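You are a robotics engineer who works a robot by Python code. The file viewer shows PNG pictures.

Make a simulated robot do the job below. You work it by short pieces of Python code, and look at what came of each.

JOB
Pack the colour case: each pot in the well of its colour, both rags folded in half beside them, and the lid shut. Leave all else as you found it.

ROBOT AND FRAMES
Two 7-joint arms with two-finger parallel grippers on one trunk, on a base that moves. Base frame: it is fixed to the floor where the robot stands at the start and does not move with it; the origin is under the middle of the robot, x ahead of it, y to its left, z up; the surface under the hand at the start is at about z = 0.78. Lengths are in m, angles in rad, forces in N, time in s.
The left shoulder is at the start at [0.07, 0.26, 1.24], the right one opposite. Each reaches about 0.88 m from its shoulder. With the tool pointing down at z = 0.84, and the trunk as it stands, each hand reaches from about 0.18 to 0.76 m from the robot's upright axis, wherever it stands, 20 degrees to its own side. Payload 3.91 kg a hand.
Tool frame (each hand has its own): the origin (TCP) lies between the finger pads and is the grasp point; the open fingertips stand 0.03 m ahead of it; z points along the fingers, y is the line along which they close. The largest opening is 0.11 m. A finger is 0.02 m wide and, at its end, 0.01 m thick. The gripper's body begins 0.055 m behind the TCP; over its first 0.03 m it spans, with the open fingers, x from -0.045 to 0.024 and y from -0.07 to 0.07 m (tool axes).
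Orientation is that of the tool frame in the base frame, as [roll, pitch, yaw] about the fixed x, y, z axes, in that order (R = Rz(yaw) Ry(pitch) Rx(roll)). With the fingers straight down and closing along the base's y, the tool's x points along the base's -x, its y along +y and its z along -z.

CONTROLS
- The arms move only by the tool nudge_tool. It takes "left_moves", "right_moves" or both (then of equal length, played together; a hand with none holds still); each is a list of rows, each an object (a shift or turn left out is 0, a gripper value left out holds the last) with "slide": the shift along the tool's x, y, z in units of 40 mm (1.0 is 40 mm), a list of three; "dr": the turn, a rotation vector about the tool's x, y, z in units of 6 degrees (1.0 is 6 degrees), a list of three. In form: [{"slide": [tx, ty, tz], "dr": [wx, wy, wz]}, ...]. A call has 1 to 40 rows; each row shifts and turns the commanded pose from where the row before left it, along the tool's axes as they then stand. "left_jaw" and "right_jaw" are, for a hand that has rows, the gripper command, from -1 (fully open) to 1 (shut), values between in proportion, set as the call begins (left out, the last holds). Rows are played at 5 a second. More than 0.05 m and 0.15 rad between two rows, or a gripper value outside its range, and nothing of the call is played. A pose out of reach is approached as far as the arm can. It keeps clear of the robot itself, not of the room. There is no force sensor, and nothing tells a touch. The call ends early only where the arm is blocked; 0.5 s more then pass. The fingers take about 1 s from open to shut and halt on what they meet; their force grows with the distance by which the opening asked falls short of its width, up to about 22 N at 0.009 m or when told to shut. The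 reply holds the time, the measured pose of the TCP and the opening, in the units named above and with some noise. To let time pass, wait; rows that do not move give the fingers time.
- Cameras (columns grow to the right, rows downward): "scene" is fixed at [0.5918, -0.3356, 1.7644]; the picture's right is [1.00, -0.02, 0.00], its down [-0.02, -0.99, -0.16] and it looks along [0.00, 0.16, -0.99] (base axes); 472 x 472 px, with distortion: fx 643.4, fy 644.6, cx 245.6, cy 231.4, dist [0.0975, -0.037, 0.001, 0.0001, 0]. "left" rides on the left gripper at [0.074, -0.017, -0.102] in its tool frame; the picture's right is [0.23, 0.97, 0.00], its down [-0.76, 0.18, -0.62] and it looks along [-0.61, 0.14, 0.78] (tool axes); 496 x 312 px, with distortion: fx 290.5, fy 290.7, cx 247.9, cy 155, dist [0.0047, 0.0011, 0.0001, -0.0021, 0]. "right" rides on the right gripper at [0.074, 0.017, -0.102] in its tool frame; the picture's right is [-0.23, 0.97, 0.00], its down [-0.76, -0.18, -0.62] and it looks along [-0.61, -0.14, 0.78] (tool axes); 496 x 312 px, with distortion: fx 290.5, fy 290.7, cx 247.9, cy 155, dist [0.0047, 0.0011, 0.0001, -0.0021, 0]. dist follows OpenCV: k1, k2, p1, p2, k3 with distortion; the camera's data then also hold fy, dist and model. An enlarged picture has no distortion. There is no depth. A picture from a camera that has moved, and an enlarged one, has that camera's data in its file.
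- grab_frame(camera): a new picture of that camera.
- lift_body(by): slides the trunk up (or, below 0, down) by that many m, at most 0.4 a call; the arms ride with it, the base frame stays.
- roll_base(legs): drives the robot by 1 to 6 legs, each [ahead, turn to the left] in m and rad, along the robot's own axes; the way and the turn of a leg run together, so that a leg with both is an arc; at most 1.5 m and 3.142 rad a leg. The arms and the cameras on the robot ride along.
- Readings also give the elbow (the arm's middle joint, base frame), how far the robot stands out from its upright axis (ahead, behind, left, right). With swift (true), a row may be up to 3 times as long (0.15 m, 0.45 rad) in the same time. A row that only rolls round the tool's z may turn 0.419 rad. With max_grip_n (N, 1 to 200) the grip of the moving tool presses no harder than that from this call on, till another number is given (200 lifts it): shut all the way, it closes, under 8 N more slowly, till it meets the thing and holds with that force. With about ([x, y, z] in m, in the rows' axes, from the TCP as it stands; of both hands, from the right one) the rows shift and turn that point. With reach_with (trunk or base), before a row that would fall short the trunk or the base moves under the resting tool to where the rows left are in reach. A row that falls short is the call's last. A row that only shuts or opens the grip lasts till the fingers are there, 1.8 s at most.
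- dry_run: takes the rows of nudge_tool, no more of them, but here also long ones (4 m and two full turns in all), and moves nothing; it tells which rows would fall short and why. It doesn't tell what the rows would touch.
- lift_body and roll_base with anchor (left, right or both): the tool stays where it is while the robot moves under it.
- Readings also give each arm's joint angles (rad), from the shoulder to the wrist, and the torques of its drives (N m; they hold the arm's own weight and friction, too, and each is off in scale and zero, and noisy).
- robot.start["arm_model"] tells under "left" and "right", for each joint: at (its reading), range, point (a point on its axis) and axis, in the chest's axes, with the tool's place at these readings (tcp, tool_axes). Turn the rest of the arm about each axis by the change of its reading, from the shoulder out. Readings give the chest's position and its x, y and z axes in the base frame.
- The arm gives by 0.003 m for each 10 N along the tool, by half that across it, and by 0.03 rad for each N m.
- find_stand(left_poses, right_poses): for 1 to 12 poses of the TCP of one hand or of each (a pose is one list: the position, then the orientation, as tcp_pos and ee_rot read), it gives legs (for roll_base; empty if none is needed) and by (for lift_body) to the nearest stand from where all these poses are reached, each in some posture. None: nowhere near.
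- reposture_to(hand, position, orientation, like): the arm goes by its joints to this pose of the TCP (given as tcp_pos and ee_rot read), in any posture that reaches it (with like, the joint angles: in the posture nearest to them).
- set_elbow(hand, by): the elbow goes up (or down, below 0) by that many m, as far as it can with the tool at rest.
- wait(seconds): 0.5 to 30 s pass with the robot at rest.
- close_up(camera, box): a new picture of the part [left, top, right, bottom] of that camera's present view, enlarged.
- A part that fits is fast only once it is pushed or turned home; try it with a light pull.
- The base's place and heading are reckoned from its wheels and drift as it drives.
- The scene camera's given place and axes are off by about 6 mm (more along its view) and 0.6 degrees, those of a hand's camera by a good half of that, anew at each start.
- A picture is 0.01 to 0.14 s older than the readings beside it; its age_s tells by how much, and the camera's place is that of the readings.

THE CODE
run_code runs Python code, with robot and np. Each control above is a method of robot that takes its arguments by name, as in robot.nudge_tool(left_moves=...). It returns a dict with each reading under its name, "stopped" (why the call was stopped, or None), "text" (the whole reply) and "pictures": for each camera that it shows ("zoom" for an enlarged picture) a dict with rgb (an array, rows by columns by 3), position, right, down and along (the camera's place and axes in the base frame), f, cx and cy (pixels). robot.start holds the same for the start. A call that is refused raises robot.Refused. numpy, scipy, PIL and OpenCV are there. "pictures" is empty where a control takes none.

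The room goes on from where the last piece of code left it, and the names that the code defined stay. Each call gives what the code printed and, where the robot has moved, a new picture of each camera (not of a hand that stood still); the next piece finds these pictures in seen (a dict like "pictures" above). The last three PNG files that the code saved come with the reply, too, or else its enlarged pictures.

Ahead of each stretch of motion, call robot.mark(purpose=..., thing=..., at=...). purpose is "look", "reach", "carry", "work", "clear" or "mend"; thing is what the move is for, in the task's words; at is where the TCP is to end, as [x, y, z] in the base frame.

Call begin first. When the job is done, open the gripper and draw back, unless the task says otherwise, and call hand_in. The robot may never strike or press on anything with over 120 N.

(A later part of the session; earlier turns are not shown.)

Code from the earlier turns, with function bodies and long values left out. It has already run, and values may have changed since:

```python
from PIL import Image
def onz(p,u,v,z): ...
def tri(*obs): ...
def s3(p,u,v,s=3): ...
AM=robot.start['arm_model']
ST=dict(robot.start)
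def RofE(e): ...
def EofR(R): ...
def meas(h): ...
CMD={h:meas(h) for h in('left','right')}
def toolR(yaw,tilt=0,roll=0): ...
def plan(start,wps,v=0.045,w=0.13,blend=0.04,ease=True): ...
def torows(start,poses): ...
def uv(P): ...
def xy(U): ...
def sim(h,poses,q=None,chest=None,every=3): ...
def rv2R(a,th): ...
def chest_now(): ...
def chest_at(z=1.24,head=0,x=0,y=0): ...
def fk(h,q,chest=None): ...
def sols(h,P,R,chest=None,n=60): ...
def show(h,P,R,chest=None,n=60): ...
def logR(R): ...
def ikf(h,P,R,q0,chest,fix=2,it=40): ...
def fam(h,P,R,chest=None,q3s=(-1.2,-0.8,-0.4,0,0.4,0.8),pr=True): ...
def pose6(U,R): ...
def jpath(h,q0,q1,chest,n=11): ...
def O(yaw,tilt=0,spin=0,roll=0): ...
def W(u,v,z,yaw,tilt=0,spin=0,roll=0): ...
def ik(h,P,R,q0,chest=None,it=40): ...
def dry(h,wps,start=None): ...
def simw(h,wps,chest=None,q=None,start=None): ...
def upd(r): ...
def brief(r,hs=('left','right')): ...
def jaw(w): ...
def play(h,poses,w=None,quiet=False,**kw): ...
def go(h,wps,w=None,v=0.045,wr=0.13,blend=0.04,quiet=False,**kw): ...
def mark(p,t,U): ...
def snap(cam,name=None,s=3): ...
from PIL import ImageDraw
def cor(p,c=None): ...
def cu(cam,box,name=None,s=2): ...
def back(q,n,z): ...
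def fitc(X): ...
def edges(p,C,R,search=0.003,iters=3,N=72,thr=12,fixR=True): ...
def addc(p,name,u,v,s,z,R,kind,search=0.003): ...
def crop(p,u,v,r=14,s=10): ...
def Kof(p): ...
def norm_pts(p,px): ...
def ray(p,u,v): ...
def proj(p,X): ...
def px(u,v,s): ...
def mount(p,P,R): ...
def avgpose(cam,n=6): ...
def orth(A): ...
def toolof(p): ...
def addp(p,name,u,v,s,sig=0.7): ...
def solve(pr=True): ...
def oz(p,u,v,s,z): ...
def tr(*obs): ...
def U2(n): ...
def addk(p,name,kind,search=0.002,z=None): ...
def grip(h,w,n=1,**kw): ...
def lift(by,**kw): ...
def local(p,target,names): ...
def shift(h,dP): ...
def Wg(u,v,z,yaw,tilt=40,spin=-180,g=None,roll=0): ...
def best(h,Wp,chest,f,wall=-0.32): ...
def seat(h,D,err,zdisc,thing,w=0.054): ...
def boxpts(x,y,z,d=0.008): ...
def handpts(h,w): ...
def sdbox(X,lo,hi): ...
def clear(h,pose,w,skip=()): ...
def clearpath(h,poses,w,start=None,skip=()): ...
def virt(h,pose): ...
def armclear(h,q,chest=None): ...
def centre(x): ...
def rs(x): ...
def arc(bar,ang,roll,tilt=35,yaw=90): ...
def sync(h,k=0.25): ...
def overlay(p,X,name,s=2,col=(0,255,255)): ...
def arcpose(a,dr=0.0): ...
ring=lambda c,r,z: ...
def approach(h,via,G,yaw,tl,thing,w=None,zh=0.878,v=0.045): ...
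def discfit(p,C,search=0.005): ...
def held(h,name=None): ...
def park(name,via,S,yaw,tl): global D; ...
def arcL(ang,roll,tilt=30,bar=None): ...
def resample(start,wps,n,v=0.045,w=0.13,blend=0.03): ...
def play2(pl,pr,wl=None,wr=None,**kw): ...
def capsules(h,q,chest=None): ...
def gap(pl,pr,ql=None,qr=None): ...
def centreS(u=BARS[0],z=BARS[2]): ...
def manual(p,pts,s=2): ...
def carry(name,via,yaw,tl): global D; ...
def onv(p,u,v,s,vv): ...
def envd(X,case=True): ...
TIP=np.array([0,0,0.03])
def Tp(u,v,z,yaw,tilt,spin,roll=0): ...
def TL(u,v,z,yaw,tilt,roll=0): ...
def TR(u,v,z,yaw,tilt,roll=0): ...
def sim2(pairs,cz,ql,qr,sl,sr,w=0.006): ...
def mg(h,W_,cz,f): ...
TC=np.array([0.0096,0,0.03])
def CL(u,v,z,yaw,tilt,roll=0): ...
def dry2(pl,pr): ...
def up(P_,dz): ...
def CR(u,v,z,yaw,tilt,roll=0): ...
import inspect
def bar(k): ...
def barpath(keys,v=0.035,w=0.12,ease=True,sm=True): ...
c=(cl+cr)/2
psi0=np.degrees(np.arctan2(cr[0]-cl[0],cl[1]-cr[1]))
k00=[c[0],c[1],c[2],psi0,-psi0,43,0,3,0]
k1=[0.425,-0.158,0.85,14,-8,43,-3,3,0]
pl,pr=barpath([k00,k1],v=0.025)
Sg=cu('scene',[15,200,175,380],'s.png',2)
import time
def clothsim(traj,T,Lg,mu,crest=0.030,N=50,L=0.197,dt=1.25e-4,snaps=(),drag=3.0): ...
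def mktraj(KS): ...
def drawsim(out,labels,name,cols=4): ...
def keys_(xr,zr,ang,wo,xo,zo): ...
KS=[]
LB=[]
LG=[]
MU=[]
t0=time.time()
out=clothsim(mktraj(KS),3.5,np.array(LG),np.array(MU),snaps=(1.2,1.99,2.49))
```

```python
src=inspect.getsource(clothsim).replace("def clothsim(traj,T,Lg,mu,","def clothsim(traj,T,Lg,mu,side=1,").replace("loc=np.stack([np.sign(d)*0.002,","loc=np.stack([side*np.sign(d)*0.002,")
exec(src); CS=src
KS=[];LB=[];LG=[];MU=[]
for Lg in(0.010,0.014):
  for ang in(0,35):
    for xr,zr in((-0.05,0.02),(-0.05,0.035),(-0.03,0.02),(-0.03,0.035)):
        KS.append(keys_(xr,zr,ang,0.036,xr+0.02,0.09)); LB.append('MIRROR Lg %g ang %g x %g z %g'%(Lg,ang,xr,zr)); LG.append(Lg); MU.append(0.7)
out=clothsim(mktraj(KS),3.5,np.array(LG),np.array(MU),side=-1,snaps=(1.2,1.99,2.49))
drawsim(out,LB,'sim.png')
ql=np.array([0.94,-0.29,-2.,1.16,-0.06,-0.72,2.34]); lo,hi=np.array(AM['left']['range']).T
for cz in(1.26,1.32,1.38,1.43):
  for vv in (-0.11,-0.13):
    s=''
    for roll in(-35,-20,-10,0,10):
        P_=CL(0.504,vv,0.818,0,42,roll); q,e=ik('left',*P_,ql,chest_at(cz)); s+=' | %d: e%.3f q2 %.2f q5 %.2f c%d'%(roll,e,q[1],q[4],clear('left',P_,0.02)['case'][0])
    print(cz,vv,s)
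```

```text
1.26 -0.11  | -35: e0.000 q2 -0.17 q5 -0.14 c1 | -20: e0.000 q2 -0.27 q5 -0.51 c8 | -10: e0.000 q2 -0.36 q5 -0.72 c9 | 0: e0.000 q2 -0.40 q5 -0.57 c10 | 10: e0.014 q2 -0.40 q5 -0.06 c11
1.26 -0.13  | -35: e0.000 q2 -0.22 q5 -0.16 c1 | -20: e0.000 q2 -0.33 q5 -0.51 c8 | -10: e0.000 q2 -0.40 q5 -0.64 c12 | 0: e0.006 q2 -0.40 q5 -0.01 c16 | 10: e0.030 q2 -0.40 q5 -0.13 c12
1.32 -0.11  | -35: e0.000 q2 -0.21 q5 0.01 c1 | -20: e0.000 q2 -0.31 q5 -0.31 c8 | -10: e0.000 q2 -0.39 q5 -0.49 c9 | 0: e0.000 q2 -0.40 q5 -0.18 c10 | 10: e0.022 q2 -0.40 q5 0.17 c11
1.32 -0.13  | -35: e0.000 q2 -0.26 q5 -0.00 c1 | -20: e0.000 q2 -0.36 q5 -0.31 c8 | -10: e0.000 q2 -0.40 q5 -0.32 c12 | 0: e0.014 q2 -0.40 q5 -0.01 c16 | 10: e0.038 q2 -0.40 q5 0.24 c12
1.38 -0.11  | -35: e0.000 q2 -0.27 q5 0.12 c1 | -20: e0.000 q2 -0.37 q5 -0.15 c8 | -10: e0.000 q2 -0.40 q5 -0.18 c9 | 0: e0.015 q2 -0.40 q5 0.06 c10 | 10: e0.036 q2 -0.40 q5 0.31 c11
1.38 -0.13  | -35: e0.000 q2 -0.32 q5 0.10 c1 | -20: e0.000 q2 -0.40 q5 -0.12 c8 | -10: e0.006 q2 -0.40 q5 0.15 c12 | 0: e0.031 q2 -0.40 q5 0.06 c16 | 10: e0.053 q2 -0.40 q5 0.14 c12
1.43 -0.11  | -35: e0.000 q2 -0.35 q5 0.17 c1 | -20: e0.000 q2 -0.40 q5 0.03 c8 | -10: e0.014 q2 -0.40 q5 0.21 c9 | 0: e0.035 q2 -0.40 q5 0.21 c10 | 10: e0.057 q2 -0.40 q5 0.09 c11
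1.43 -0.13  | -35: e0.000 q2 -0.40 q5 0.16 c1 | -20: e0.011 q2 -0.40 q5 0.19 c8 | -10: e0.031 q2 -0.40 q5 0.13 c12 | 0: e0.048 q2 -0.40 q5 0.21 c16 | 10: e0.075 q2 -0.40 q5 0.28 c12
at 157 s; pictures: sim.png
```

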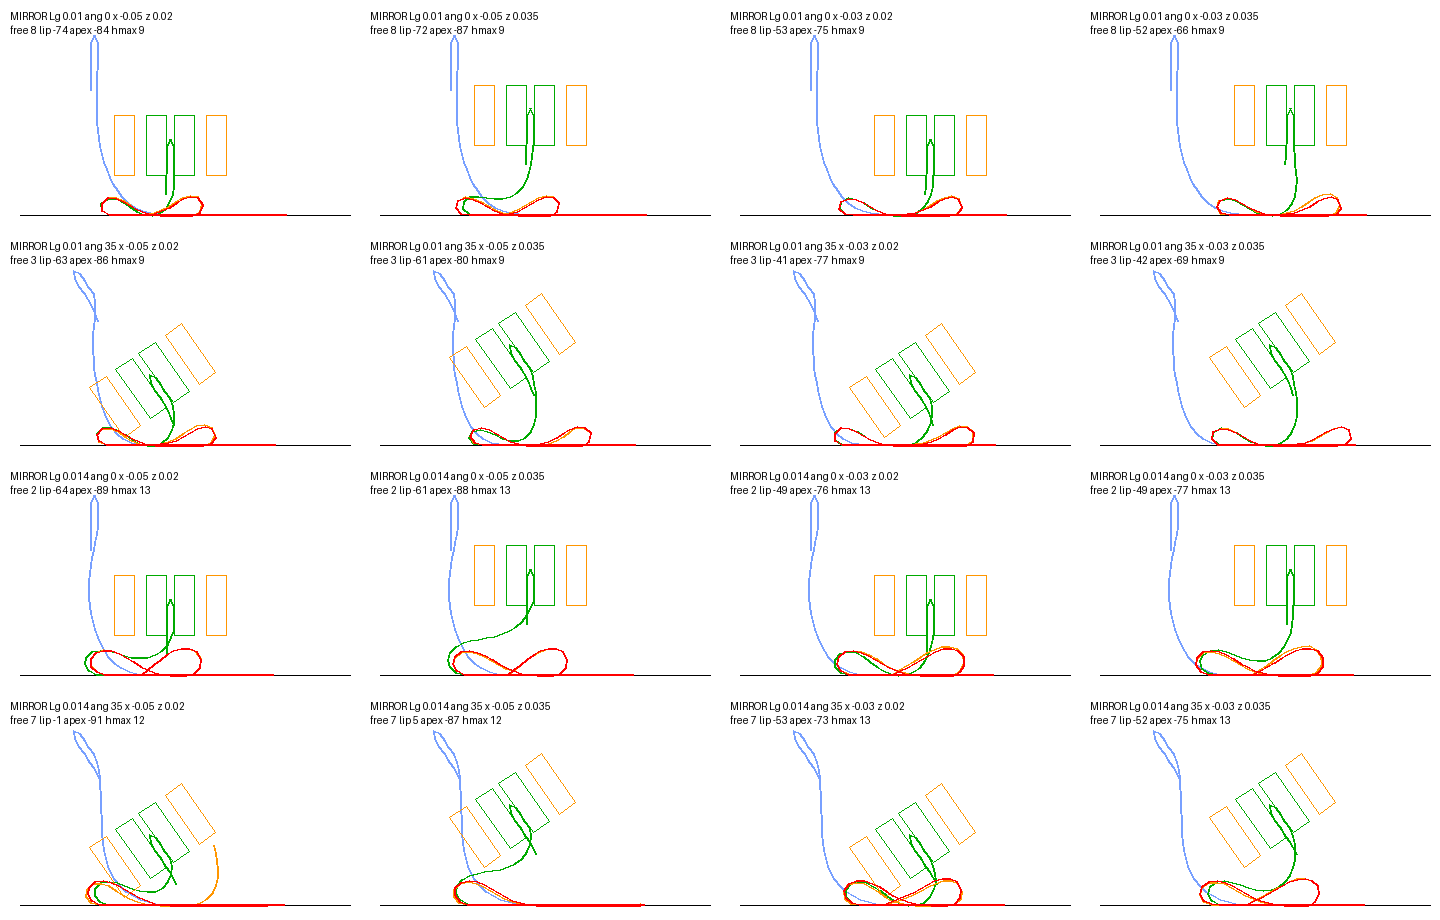

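```python
def keys2(xm,xr,zr,ang,wo=0.03):
    return [(0,0.003,0.156,ang,0.004),(0.3,0.003,0.156,ang,0.004),(0.5,-0.018,0.142,ang,0.004),(1.2,-xm,0.160-xm,ang,0.004),(1.6,(xr-xm)/2,(0.16-xm+zr)/2+0.004,ang,0.004),(2.0,xr,zr,ang,0.004),(2.2,xr,zr,ang,0.004),(2.45,xr,zr,ang,wo),(2.7,xr,zr,ang,wo),(3.0,xr,zr+0.04,ang,wo)]
KS=[];LB=[];LG=[];MU=[]
opts=[(0.085,-0.04,0.04),(0.075,-0.04,0.05),(0.075,-0.03,0.04),(0.075,-0.025,0.05),(0.065,-0.03,0.06),(0.065,-0.02,0.05)]
for Lg in(0.010,0.0125,0.015):
  for ang in(-12,15):
    for o_ in opts:
        KS.append(keys2(*o_,ang)); LB.append('Lg %g ang %g '%(Lg,ang)+str(o_)); LG.append(Lg); MU.append(0.7)
t0=time.time(); out=clothsim(mktraj(KS),3.0,np.array(LG),np.array(MU),snaps=(1.2,2.19,2.69)); print(time.time()-t0)
drawsim(out,LB,'sim.png',cols=6)
```

```text
36.5228476524353
at 157 s; pictures: none, as the robot has not moved
```

```python
Xf=out[-1][0]
for b,l in enumerate(LB):
    X=Xf[b]; print(l,'free %.0f lip %.0f apex %.0f xmax_top %.0f'%(X[0,0]*1e3,X[-1,0]*1e3,X[:,0].min()*1e3,X[28:,0].max()*1e3))
Image.open('sim.png').resize((1500,958)).save('sim2.png')
```

```text
Lg 0.01 ang -12 (0.085, -0.04, 0.04) free 3 lip -33 apex -77 xmax_top -32
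Lg 0.01 ang -12 (0.075, -0.04, 0.05) free 2 lip -91 apex -91 xmax_top -37
Lg 0.01 ang -12 (0.075, -0.03, 0.04) free 2 lip -20 apex -69 xmax_top -18
Lg 0.01 ang -12 (0.075, -0.025, 0.05) free 2 lip -4 apex -61 xmax_top -4
Lg 0.01 ang -12 (0.065, -0.03, 0.06) free -1 lip -29 apex -72 xmax_top -24
Lg 0.01 ang -12 (0.065, -0.02, 0.05) free -1 lip -1 apex -60 xmax_top -1
Lg 0.01 ang 15 (0.085, -0.04, 0.04) free 5 lip -24 apex -76 xmax_top -24
Lg 0.01 ang 15 (0.075, -0.04, 0.05) free 5 lip -2 apex -94 xmax_top -2
Lg 0.01 ang 15 (0.075, -0.03, 0.04) free 5 lip -11 apex -67 xmax_top -11
Lg 0.01 ang 15 (0.075, -0.025, 0.05) free 5 lip -2 apex -60 xmax_top -2
Lg 0.01 ang 15 (0.065, -0.03, 0.06) free 2 lip -18 apex -73 xmax_top -18
Lg 0.01 ang 15 (0.065, -0.02, 0.05) free 2 lip 3 apex -59 xmax_top 3
Lg 0.0125 ang -12 (0.085, -0.04, 0.04) free -2 lip 1 apex -95 xmax_top 1
Lg 0.0125 ang -12 (0.075, -0.04, 0.05) free -3 lip 4 apex -94 xmax_top 4
Lg 0.0125 ang -12 (0.075, -0.03, 0.04) free -3 lip -69 apex -78 xmax_top -22
Lg 0.0125 ang -12 (0.075, -0.025, 0.05) free -3 lip -79 apex -79 xmax_top -24
Lg 0.0125 ang -12 (0.065, -0.03, 0.06) free -3 lip 17 apex -87 xmax_top 17
Lg 0.0125 ang -12 (0.065, -0.02, 0.05) free -3 lip -78 apex -78 xmax_top -13
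Lg 0.0125 ang 15 (0.085, -0.04, 0.04) free -0 lip -2 apex -95 xmax_top -2
Lg 0.0125 ang 15 (0.075, -0.04, 0.05) free -1 lip -2 apex -96 xmax_top -2
Lg 0.0125 ang 15 (0.075, -0.03, 0.04) free -1 lip 14 apex -76 xmax_top 21
Lg 0.0125 ang 15 (0.075, -0.025, 0.05) free -1 lip 35 apex -77 xmax_top 35
Lg 0.0125 ang 15 (0.065, -0.03, 0.06) free -1 lip 23 apex -84 xmax_top 23
Lg 0.0125 ang 15 (0.065, -0.02, 0.05) free -1 lip -72 apex -72 xmax_top -10
Lg 0.015 ang -12 (0.085, -0.04, 0.04) free 3 lip -26 apex -105 xmax_top -26
Lg 0.015 ang -12 (0.075, -0.04, 0.05) free 1 lip -23 apex -105 xmax_top -23
Lg 0.015 ang -12 (0.075, -0.03, 0.04) free 1 lip -5 apex -96 xmax_top -5
Lg 0.015 ang -12 (0.075, -0.025, 0.05) free 1 lip 4 apex -91 xmax_top 4
Lg 0.015 ang -12 (0.065, -0.03, 0.06) free -3 lip -4 apex -97 xmax_top -4
Lg 0.015 ang -12 (0.065, -0.02, 0.05) free -3 lip 13 apex -89 xmax_top 13
Lg 0.015 ang 15 (0.085, -0.04, 0.04) free -2 lip -12 apex -100 xmax_top -12
Lg 0.015 ang 15 (0.075, -0.04, 0.05) free -2 lip -15 apex -102 xmax_top -15
Lg 0.015 ang 15 (0.075, -0.03, 0.04) free -2 lip 1 apex -94 xmax_top 1
Lg 0.015 ang 15 (0.075, -0.025, 0.05) free -2 lip 9 apex -90 xmax_top 9
Lg 0.015 ang 15 (0.065, -0.03, 0.06) free -3 lip 4 apex -93 xmax_top 4
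Lg 0.015 ang 15 (0.065, -0.02, 0.05) free -3 lip 19 apex -85 xmax_top 19
at 157 s; pictures: sim2.png
```

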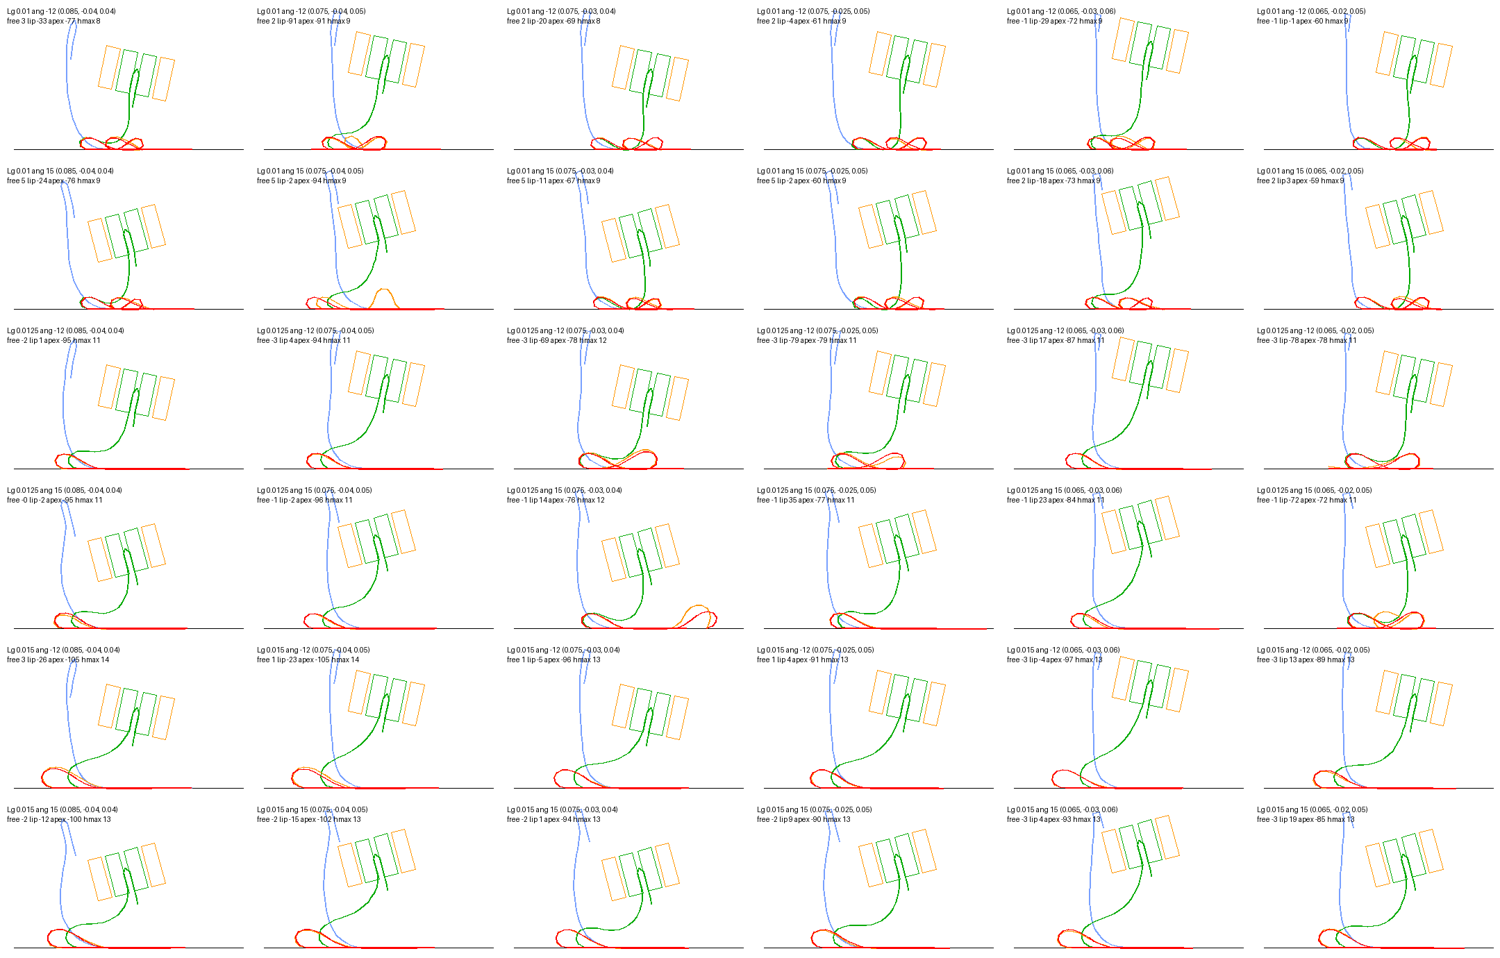

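```python
ql=np.array(ST['left_joint angles']); qr=np.array(ST['right_joint angles']); cz=ST['chest position'][2]
k2=list(k1); k2[2]+=0.11
keys=[k2,[0.485,-0.135,0.995,42,0,43,-14,1,-8],[0.5865,-0.095,0.975,90,0,42,-22,-3,-12]]
ks2=keys[1:]+[[0.5865,-0.095,0.94,90,0,42,-22,-3,-12],[0.5865,-0.175,0.868,90,0,42,-28,-3,-8],[0.5865,-0.135,0.833,90,0,42,-17,-3,-12]]
out_=sim2([bar(k) for k in ks2],cz,ql,qr,CMD['left'],CMD['right'])
pl,pr=barpath(keys); pl2,pr2=barpath(ks2[1:])
print(len(pl),len(pl2),dry2(pl+pl2,pr+pr2))
print(clearpath('right',pr,0.003),clearpath('left',pl,0.006)); print(gap(pl,pr)[0])
print(onv(Sg,546,162,2,-0.062),onv(Sg,445,853,2,-0.25))
```

```text
L [ 1.4  -0.02 -1.78  1.86 -0.64 -0.49  2.12] e0.000 ('case', (170, 'tip')) 
   R [ 1.86 -0.31  2.13  2.11  1.12 -0.09 -2.16] e0.000 ('right', (113, 'j5')) gap 0.074
L [ 1.24 -0.28 -1.66  1.56 -1.   -1.    2.89] e0.000 ('pots', (137, 'tip')) 
   R [ 1.76 -0.26  2.18  1.43  1.17  0.08 -2.42] e0.000 ('lid', (44, 'body')) gap 0.063
L [ 1.22 -0.27 -1.76  1.52 -0.82 -1.    2.8 ] e0.000 ('pots', (104, 'tip')) 
   R [ 1.69 -0.25  2.2   1.38  1.12  0.04 -2.41] e0.000 ('lid', (37, 'body')) gap 0.071
L [ 1.   -0.4  -1.9   1.18 -0.32 -0.9   2.42] e0.000 ('case', (45, 'tip')) 
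   R [ 1.54 -0.12  2.18  1.29  1.05  0.   -2.48] e0.000 ('lid', (23, 'body')) gap 0.071
L [ 0.98 -0.4  -1.92  1.13 -0.44 -0.96  2.38] e0.000 ('case', (22, 'tip')) 
   R [ 1.48 -0.12  2.25  1.19  1.01 -0.03 -2.41] e0.000 ('lid', (14, 'body')) gap 0.068
14 7 left hand would fall short: row 19 (row 19: the arm would meet the robot's body; short by 0.02 m and 0.017 rad; the last pose is in reach with the trunk moved by -0.05 m; with reach_with the robot looks for a place from which the rows are in reach)
{'lid': (44, 'body', 13), 'back': (118, 'wrist', 13), 'right': (87, 'wrist', 0), 'table': (180, 'tip', 0), 'case': (141, 'tip', 0), 'pots': (145, 'tip', 13), 'shelf': (42, 'body', 0)} {'lid': (216, 'tip', 13), 'back': (321, 'tip', 13), 'right': (268, 'body', 13), 'table': (177, 'tip', 0), 'case': (146, 'tip', 0), 'pots': (137, 'tip', 13), 'shelf': (213, 'body', 13)}
[0.08 0.08 0.08 0.08 0.08 0.08 0.08 0.08 0.08 0.07 0.07 0.07 0.07 0.07]
[ 0.419 -0.062  0.805] [ 0.462 -0.25   0.849]
at 157 s; pictures: scene
```

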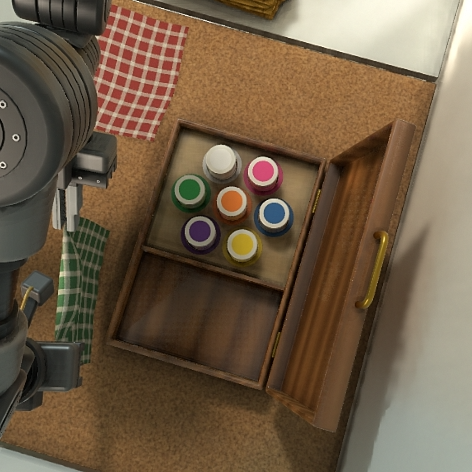

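```python
def shz(ps,dz): return [up(p,dz) for p in ps]
for dzt in (0.04,0.06):
  top=0.935+dzt
  for r1,r2,r3 in ((-22,-35,-17),(-22,-30,-12),(-22,-35,-22)):
    keys=[k2,[0.485,-0.135,0.995,42,0,43,-14,1,-8],[0.5865,-0.095,top,90,0,42,r1,-3,-12]]
    pl,pr=barpath(keys)
    kk=[[0.5865,-0.095,0.935,90,0,42,r1,-3,-12],[0.5865,-0.175,0.868,90,0,42,r2,-3,-8],[0.5865,-0.135,0.833,90,0,42,r3,-3,-12]]
    pl2,pr2=barpath(kk,v=0.025)
    print(dzt,r1,r2,r3,len(pl),len(pl2),dry2(pl+shz(pl2,dzt),pr+shz(pr2,dzt))[:260])
```

```text
0.04 -22 -35 -17 14 8 left hand would fall short: row 22 (row 22: the arm would meet the robot's body; short by 0.006 m and 0.052 rad; the last pose is in reach with the trunk moved by -0.05 m; with reach_with the robot looks for a place from which the rows are in reach)
0.04 -22 -30 -12 14 8 left hand would fall short: row 20, 21, 22 (row 20: the arm would meet the robot's body; short by 0.011 m and 0.052 rad; no clear posture reaches the last pose from here; it does with the tool turned by [-0.192, 0.017, -0.175] rad about the base axes; with rea
0.04 -22 -35 -22 14 8 every row is in reach
0.06 -22 -35 -17 14 8 every row is in reach
0.06 -22 -30 -12 14 8 left hand would fall short: row 20, 21, 22 (row 20: the arm would meet the robot's body; short by 0.004 m and 0.017 rad; no clear posture reaches the last pose from here; it does with the tool turned by [-0.192, 0.017, -0.175] rad about the base axes; with rea
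0.06 -22 -35 -22 14 8 every row is in reach
at 157 s; pictures: scene
```

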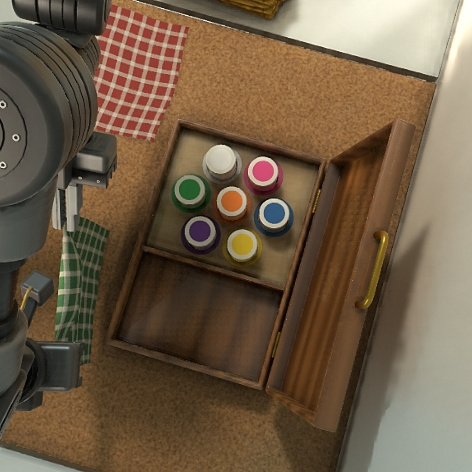

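```python
kt=[0.5865,-0.098,0.998,90,0,42,-22,-3,-12]
keys=[k2,[0.485,-0.135,0.998,42,0,43,-14,1,-8],kt]
pl,pr=barpath(keys,w=0.11)
print(len(pl),gap(pl,pr)[0].min(),clearpath('right',pr,0.003))
play2(pl,pr)
Lh=snap('left','l.png',2); Rh=snap('right','r.png',2); Sh=cu('scene',[90,190,330,430],'s.png',2)
```

```text
15 0.06 {'lid': (49, 'body', 14), 'back': (118, 'wrist', 14), 'right': (87, 'wrist', 0), 'table': (180, 'tip', 0), 'case': (141, 'tip', 0), 'pots': (168, 'tip', 13), 'shelf': (41, 'body', 0)}
stopped: None t 160.6 chest [-0.0009, -0.0016, 1.3225]
left uv [ 0.4922 -0.0866  1.025 ] dP(mm) [1.2 0.6 1.4] dR(deg) [-0.04  0.31 -0.31] w 0.0023 
   q [1.164, -0.278, -1.489, 1.571, -1.133, -1.068, 2.82] elbow [0.34  0.24  1.184] tq [16.96, -5.15, 9.16, 2.9, 0.97, -0.29, 0.24]
right uv [ 0.6658 -0.1065  1.0291] dP(mm) [-1.6 -2.3  0.8] dR(deg) [ 0.16 -0.16 -0.06] w 0.0024 
   q [1.798, -0.264, 2.161, 1.461, 1.196, 0.096, -2.433] elbow [ 0.471 -0.046  1.391] tq [26.19, -0.38, -5.01, -3.16, 0.18, -0.31, -0.04]
at 161 s; pictures: scene, right, left, l.png, r.png, s.png
```

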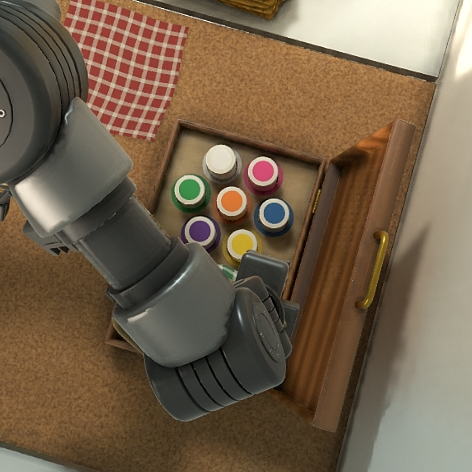

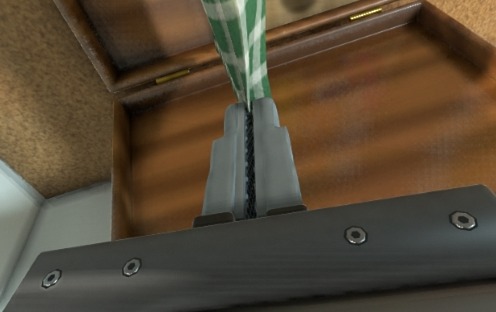

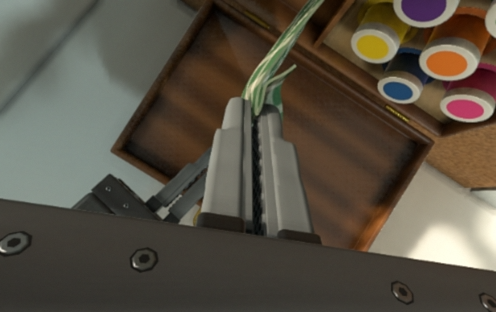

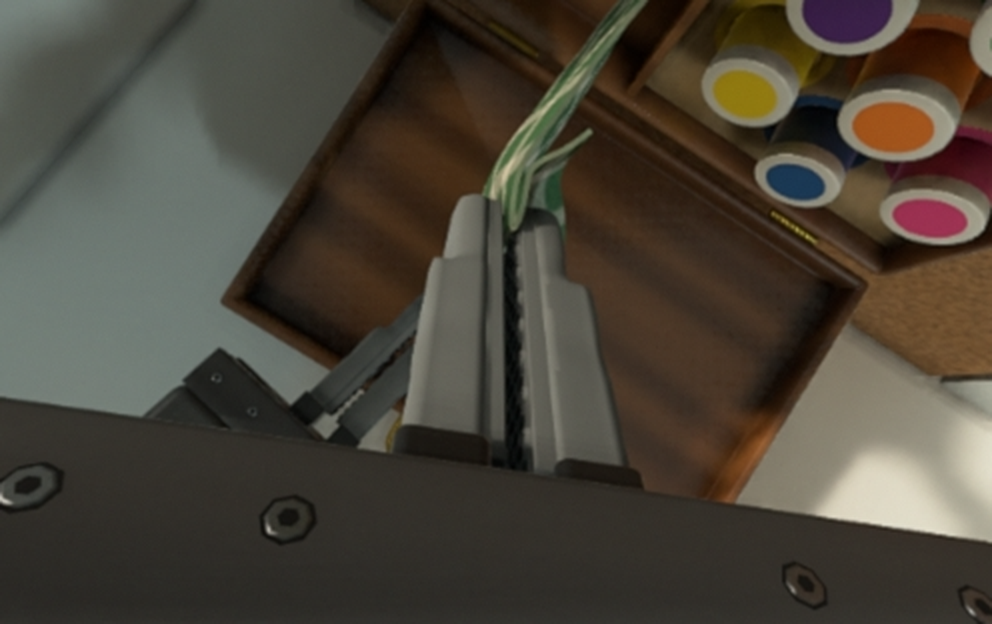

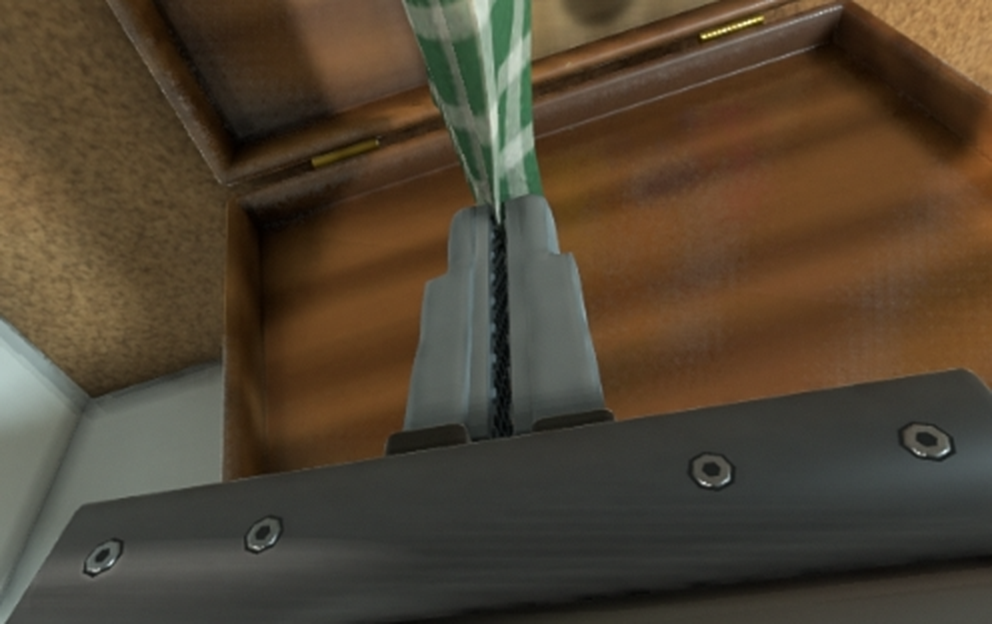

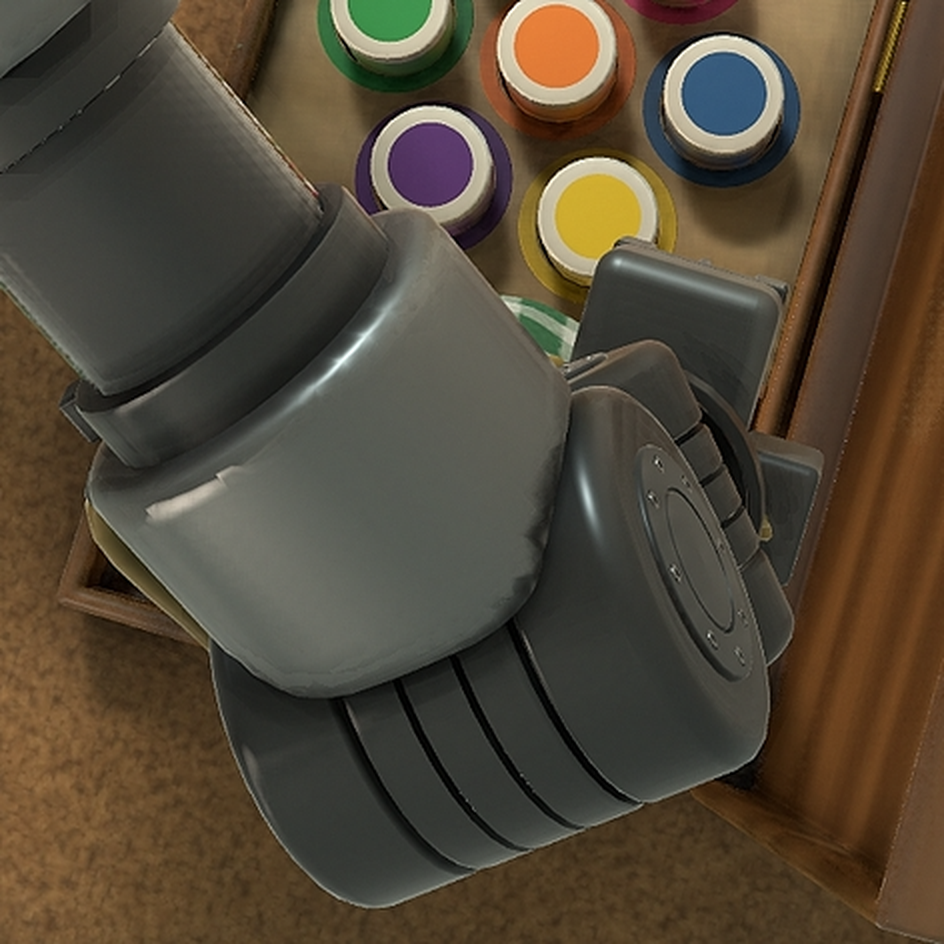

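```python
def onu(p,a,b,s,uu):
    o,r=ray(cor(p),*px(a,b,s)); o=uv(o); r=uv(r); return np.round(o+r*(uu-o[0])/r[0],4)
La=cu('left',[230,0,350,120],'l.png',2); Ra=cu('right',[180,0,300,120],'r.png',2)
print(uv(cor(Lh)['position']),uv(cor(Rh)['position']))
for uu in(0.491,0.55,0.68): print(uu,onu(Lh,645,0,2,uu),onu(Lh,615,0,2,uu))
for uu in(0.68,0.66): print(uu,onu(Rh,403,0,2,uu),onu(Rh,530,0,2,uu))
print(uv(meas('left')[0]+meas('left')[1]@TC),uv(meas('right')[0]+meas('right')[1]@TIP))
```

```text
[ 0.3742 -0.0943  1.0524] [ 0.5832 -0.1124  1.129 ]
0.491 [ 0.491  -0.0955  0.9432] [ 0.491  -0.1014  0.9478]
0.55 [ 0.55   -0.0961  0.888 ] [ 0.55  -0.105  0.895]
0.68 [ 0.68   -0.0974  0.7665] [ 0.68   -0.1129  0.7787]
0.68 [ 0.68   -0.0938  0.6534] [ 0.68   -0.0252  0.756 ]
0.66 [ 0.66   -0.0976  0.7517] [ 0.66   -0.0432  0.8331]
[ 0.505  -0.0974  0.9983] [ 0.6675 -0.1002  0.9998]
at 161 s; pictures: l.png, r.png
```

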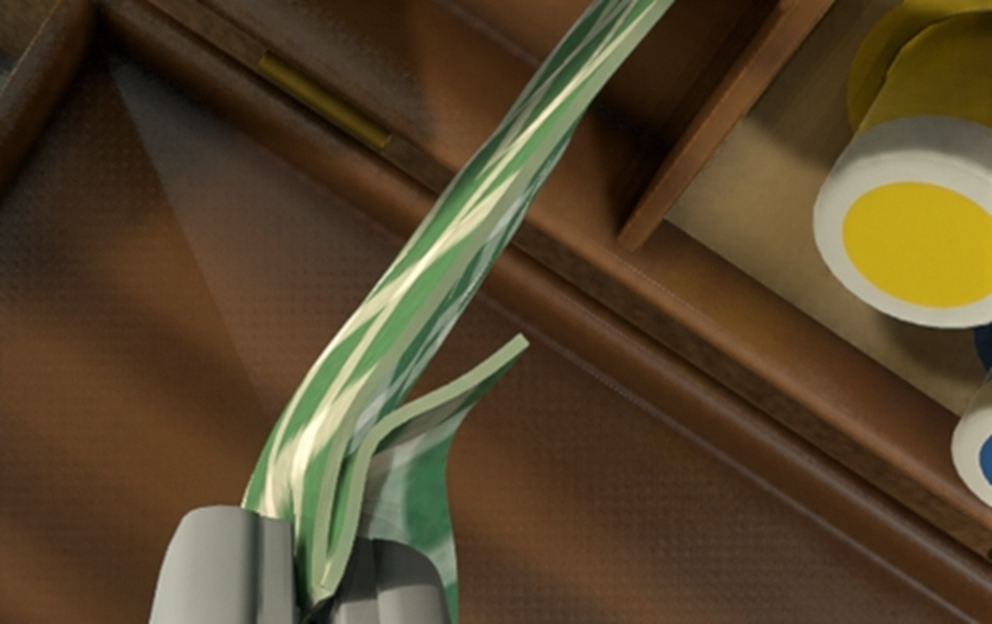

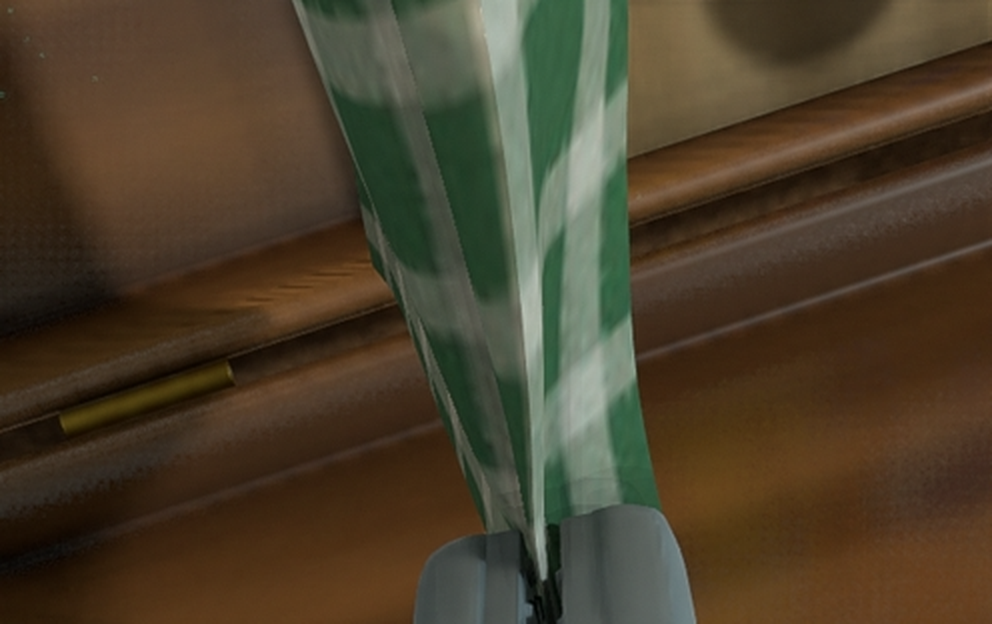

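```python
for uu in(0.672,0.68,0.688): print(uu,onu(Ra,372,262,2,uu),onu(La,572,135,2,uu))
print(tr((Ra,372,262,2),(La,572,135,2)))
print('lip corner',onu(La,525,340,2,0.491))
print('rim back inner',oz(Ra,140,300,2,0.822),oz(Ra,900,72,2,0.822))
```

```text
0.672 [ 0.672  -0.1038  0.8844] [ 0.672  -0.0989  0.8178]
0.68 [ 0.68   -0.1031  0.8623] [ 0.68   -0.0991  0.8115]
0.688 [ 0.688  -0.1023  0.8403] [ 0.688  -0.0992  0.8052]
(array([ 0.7059, -0.1   ,  0.791 ]), [0.0005, 0.0005])
lip corner [ 0.491  -0.09    0.9798]
rim back inner [ 0.6874 -0.1479  0.822 ] [0.6917 0.0123 0.822 ]
at 161 s; pictures: none, as the robot has not moved
```

```python
sync('left'); sync('right')
mark('work','green rag',[0.5865,-0.138,0.86])
lift(-0.058)
ka=list(kt); ka[2]-=0.058
kb=[0.5865,-0.116,0.928,90,0,42,-25,-3,-11]
kc=[0.5865,-0.177,0.870,90,0,42,-34,-3,-8]
pl,pr=barpath([ka,kb,kc],v=0.018)
print(len(pl),gap(pl,pr)[0].min(),clearpath('right',pr,0.003),clearpath('left',pl,0.003))
play2(pl,pr)
Lh=snap('left','l.png',2); Rh=snap('right','r.png',2); Sh=cu('scene',[90,190,330,430],'s.png',2)
```

```text
stopped: None t 162.7 chest [-0.0007, -0.001, 1.2614]
left uv [ 0.4919 -0.0867  0.9679] dP(mm) [0.2 0.1 1. ] dR(deg) [-0.11  0.09 -0.45] w 0.0023 
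   q [1.168, -0.279, -1.48, 1.573, -1.145, -1.068, 2.829] elbow [0.339 0.241 1.123] tq [16.39, -5.11, 8.64, 2.37, 1.05, -0.27, 0.1]
right uv [ 0.6666 -0.1068  0.9716] dP(mm) [ 0.4 -0.6  0.3] dR(deg) [ 0.05 -0.07 -0.14] w 0.0024 
   q [1.805, -0.264, 2.164, 1.461, 1.194, 0.103, -2.431] elbow [ 0.474 -0.045  1.333] tq [25.97, -0.15, -5.02, -3.55, 0.15, -0.36, -0.03]
7 0.07 {'lid': (24, 'body', 6), 'back': (118, 'wrist', 0), 'right': (127, 'wrist', 6), 'table': (86, 'tip', 6), 'case': (49, 'tip', 6), 'pots': (108, 'tip', 2), 'shelf': (224, 'cam', 6)} {'lid': (193, 'tip', 6), 'back': (321, 'tip', 0), 'right': (202, 'body', 6), 'table': (78, 'tip', 6), 'case': (46, 'tip', 6), 'pots': (94, 'body', 6), 'shelf': (157, 'body', 6)}
stopped: None t 164.9 chest [-0.0003, -0.0007, 1.2611]
left uv [ 0.4944 -0.1606  0.8949] dP(mm) [3.3 0.4 2.1] dR(deg) [0.02 0.01 0.05] w 0.0023 
   q [1.038, -0.33, -1.758, 1.365, -0.363, -0.955, 2.428] elbow [0.318 0.212 1.079] tq [15.77, -6.92, 7.89, 3.94, 1.41, 0.24, 0.08]
right uv [ 0.6684 -0.1809  0.901 ] dP(mm) [1.  0.3 0.3] dR(deg) [-0.13 -0.07  0.06] w 0.0024 
   q [1.649, -0.154, 2.126, 1.4, 1.129, 0.04, -2.525] elbow [ 0.497 -0.084  1.274] tq [27.0, -0.97, -5.57, -2.47, 0.05, -0.24, 0.0]
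at 165 s; pictures: scene, right, left, l.png, r.png, s.png
```

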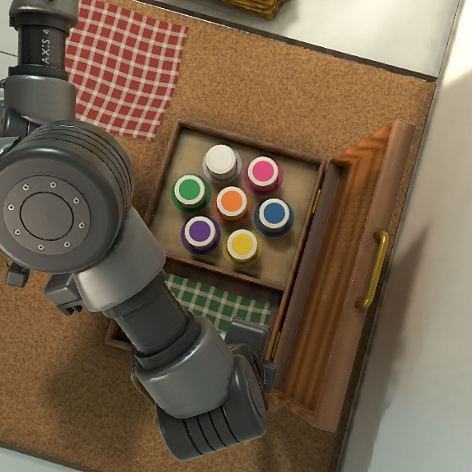

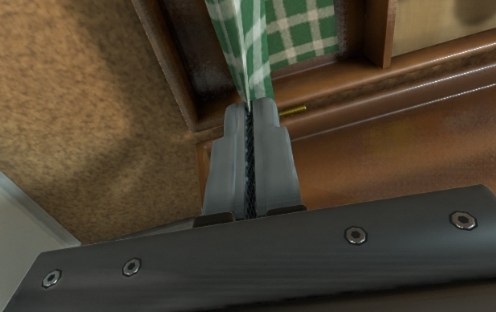

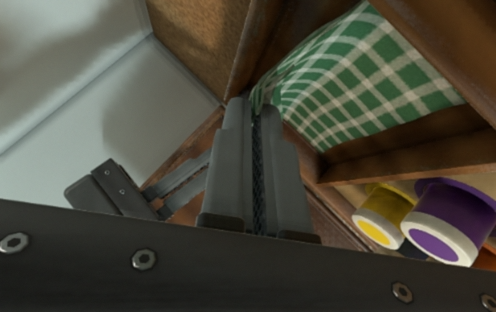

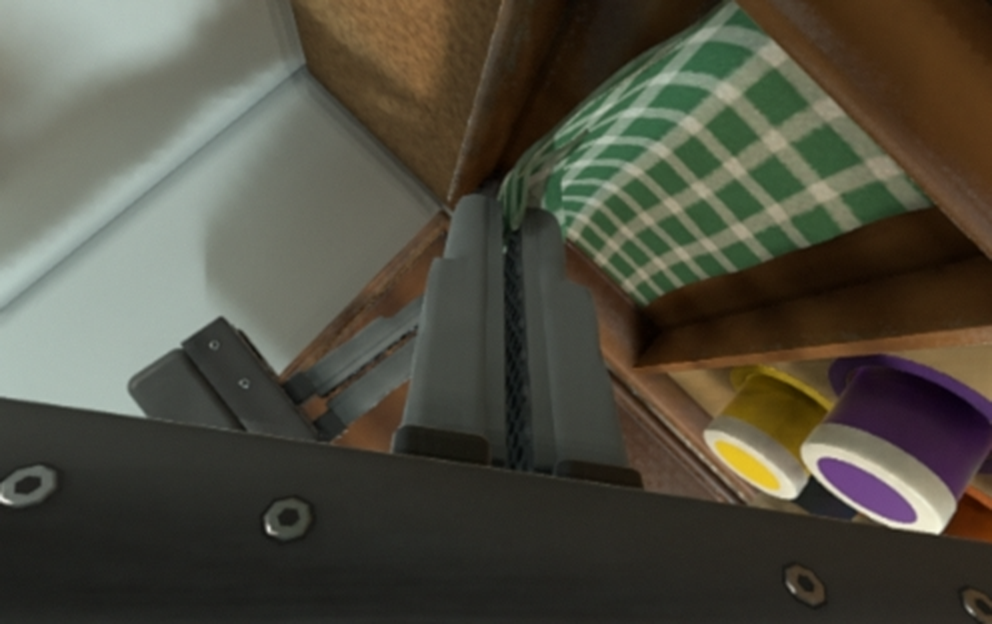

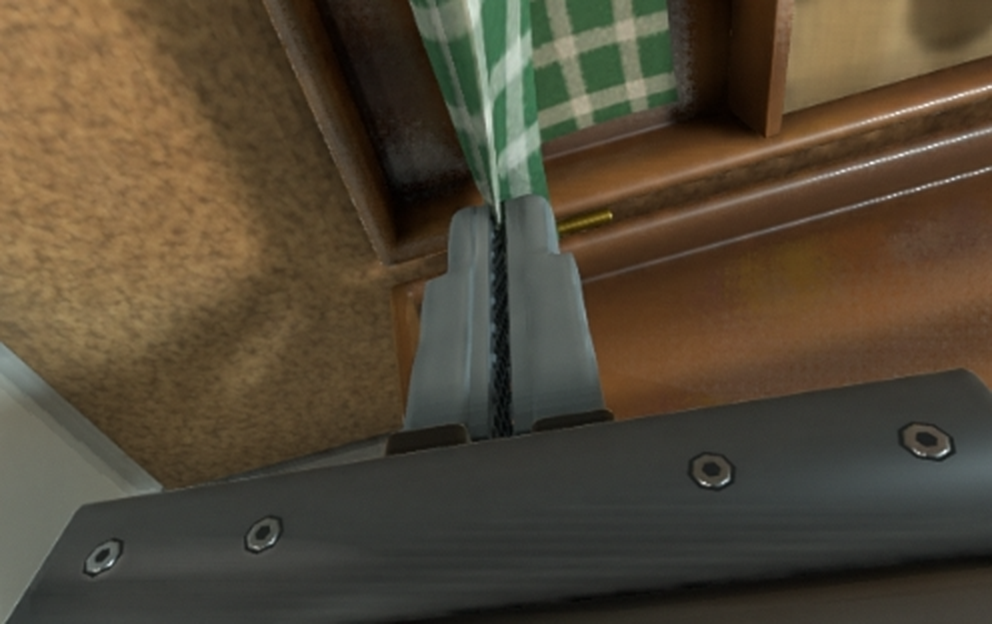

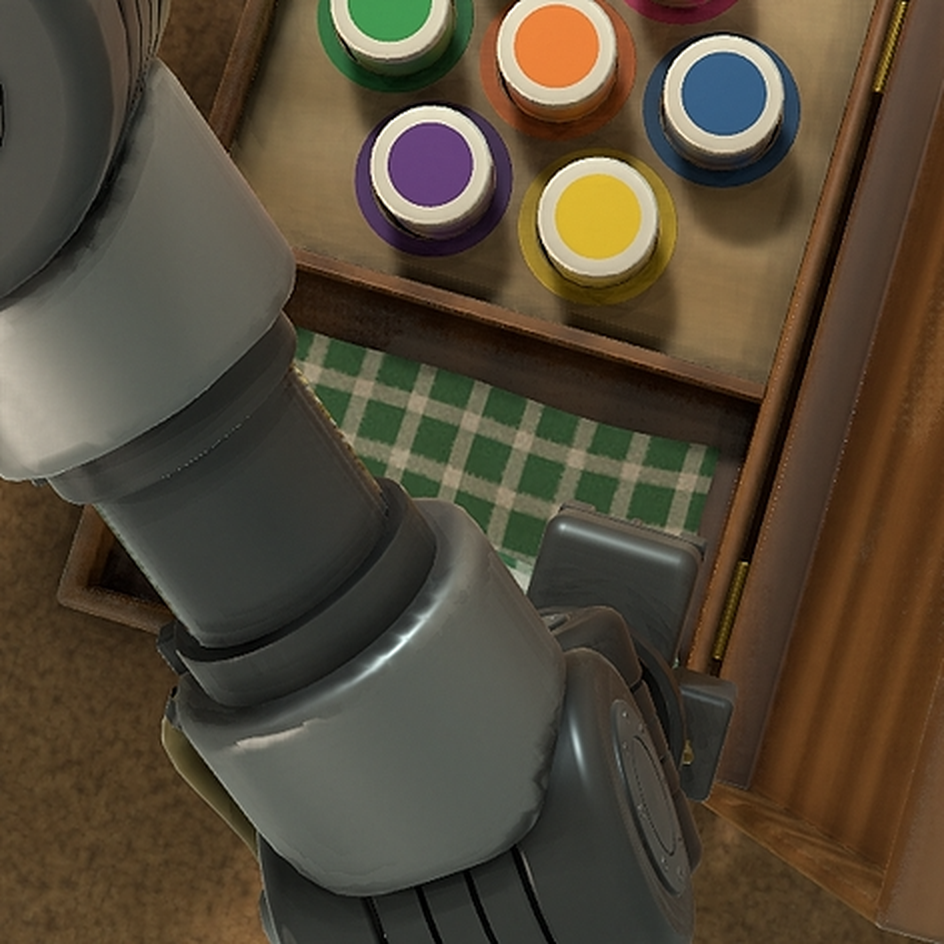

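```python
for a,b in((715,447),(600,422),(470,378),(300,330)): print('free',oz(Sh,a,b,2,0.79))
print('R',oz(Rh,678,98,2,0.79),oz(Rh,545,142,2,0.79),'L',oz(Lh,640,306,2,0.79),oz(Lh,932,207,2,0.79))
print(tr((Rh,678,98,2),(Lh,640,306,2),(Sh,715,447,2)))
La=cu('left',[230,0,400,130],'l.png',3)
```

```text
free [ 0.684  -0.0979  0.79  ]
free [ 0.6391 -0.1009  0.79  ]
free [ 0.5864 -0.0986  0.79  ]
free [ 0.5181 -0.0991  0.79  ]
R [ 0.6856 -0.0976  0.79  ] [ 0.6878 -0.1511  0.79  ] L [ 0.6847 -0.0992  0.79  ] [ 0.5017 -0.096   0.79  ]
(array([ 0.6846, -0.0984,  0.7905]), [0.0008, 0.001, 0.0007])
at 165 s; pictures: l.png
```

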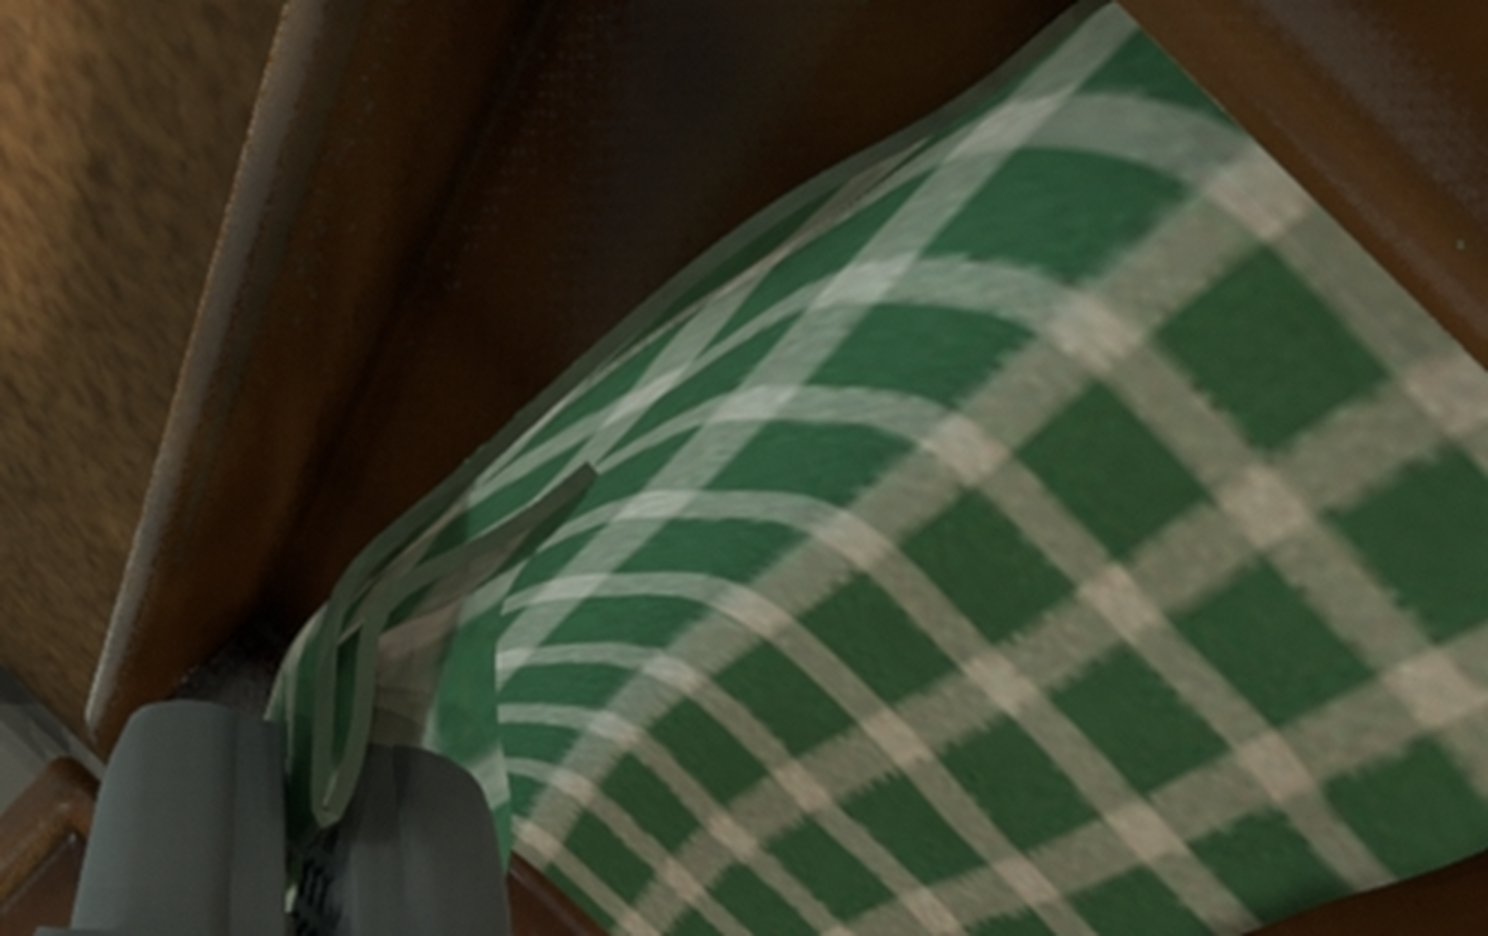

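```python
u_s=oz(La,1430,690,3,0.7905); print(u_s,oz(La,1265,505,3,0.7905))
prof=np.array([onu(La,a,b,3,u_s[0]) for a,b in((1430,690),(1265,505),(1180,410),(1095,322),(1030,283),(960,272),(880,280),(780,312),(690,362),(600,425))]); print(prof[:,1:]-[-0.0985,0.7905])
KS=[[(0,0.003,0.156,-20,0.004),(0.3,0.003,0.156,-20,0.004),(0.5,-0.018,0.140,-20,0.004),(1.2,-0.078,0.081,-20,0.004),(1.8,-0.078,0.081,-20,0.004)] for _ in range(5)]
LG=np.array([0.006,0.008,0.010,0.0125,0.015]); o2=clothsim(mktraj(KS),1.8,LG,0.7)
im=Image.new('RGB',(900,800),'white'); d=ImageDraw.Draw(im); P=lambda p:(800+p[0]*8000,760-p[1]*8000)
for b,c_ in enumerate(['purple','blue','green','orange','red']): d.line([P(p) for p in o2[-1][0][b]],fill=c_,width=2)
for p in prof[:,1:]-[-0.0985,0.7905]: x,y=P(p); d.ellipse([x-4,y-4,x+4,y+4],fill='black')
im.save('sim.png')
```

```text
[ 0.5252 -0.114   0.7905] [ 0.5234 -0.1352  0.7905]
[[-0.0155  0.    ]
 [-0.0364 -0.0016]
 [-0.0471 -0.0024]
 [-0.0574 -0.0027]
 [-0.0637 -0.001 ]
 [-0.0685  0.0031]
 [-0.0728  0.0091]
 [-0.0768  0.0179]
 [-0.0791  0.0271]
 [-0.0806  0.0368]]
at 165 s; pictures: sim.png
```

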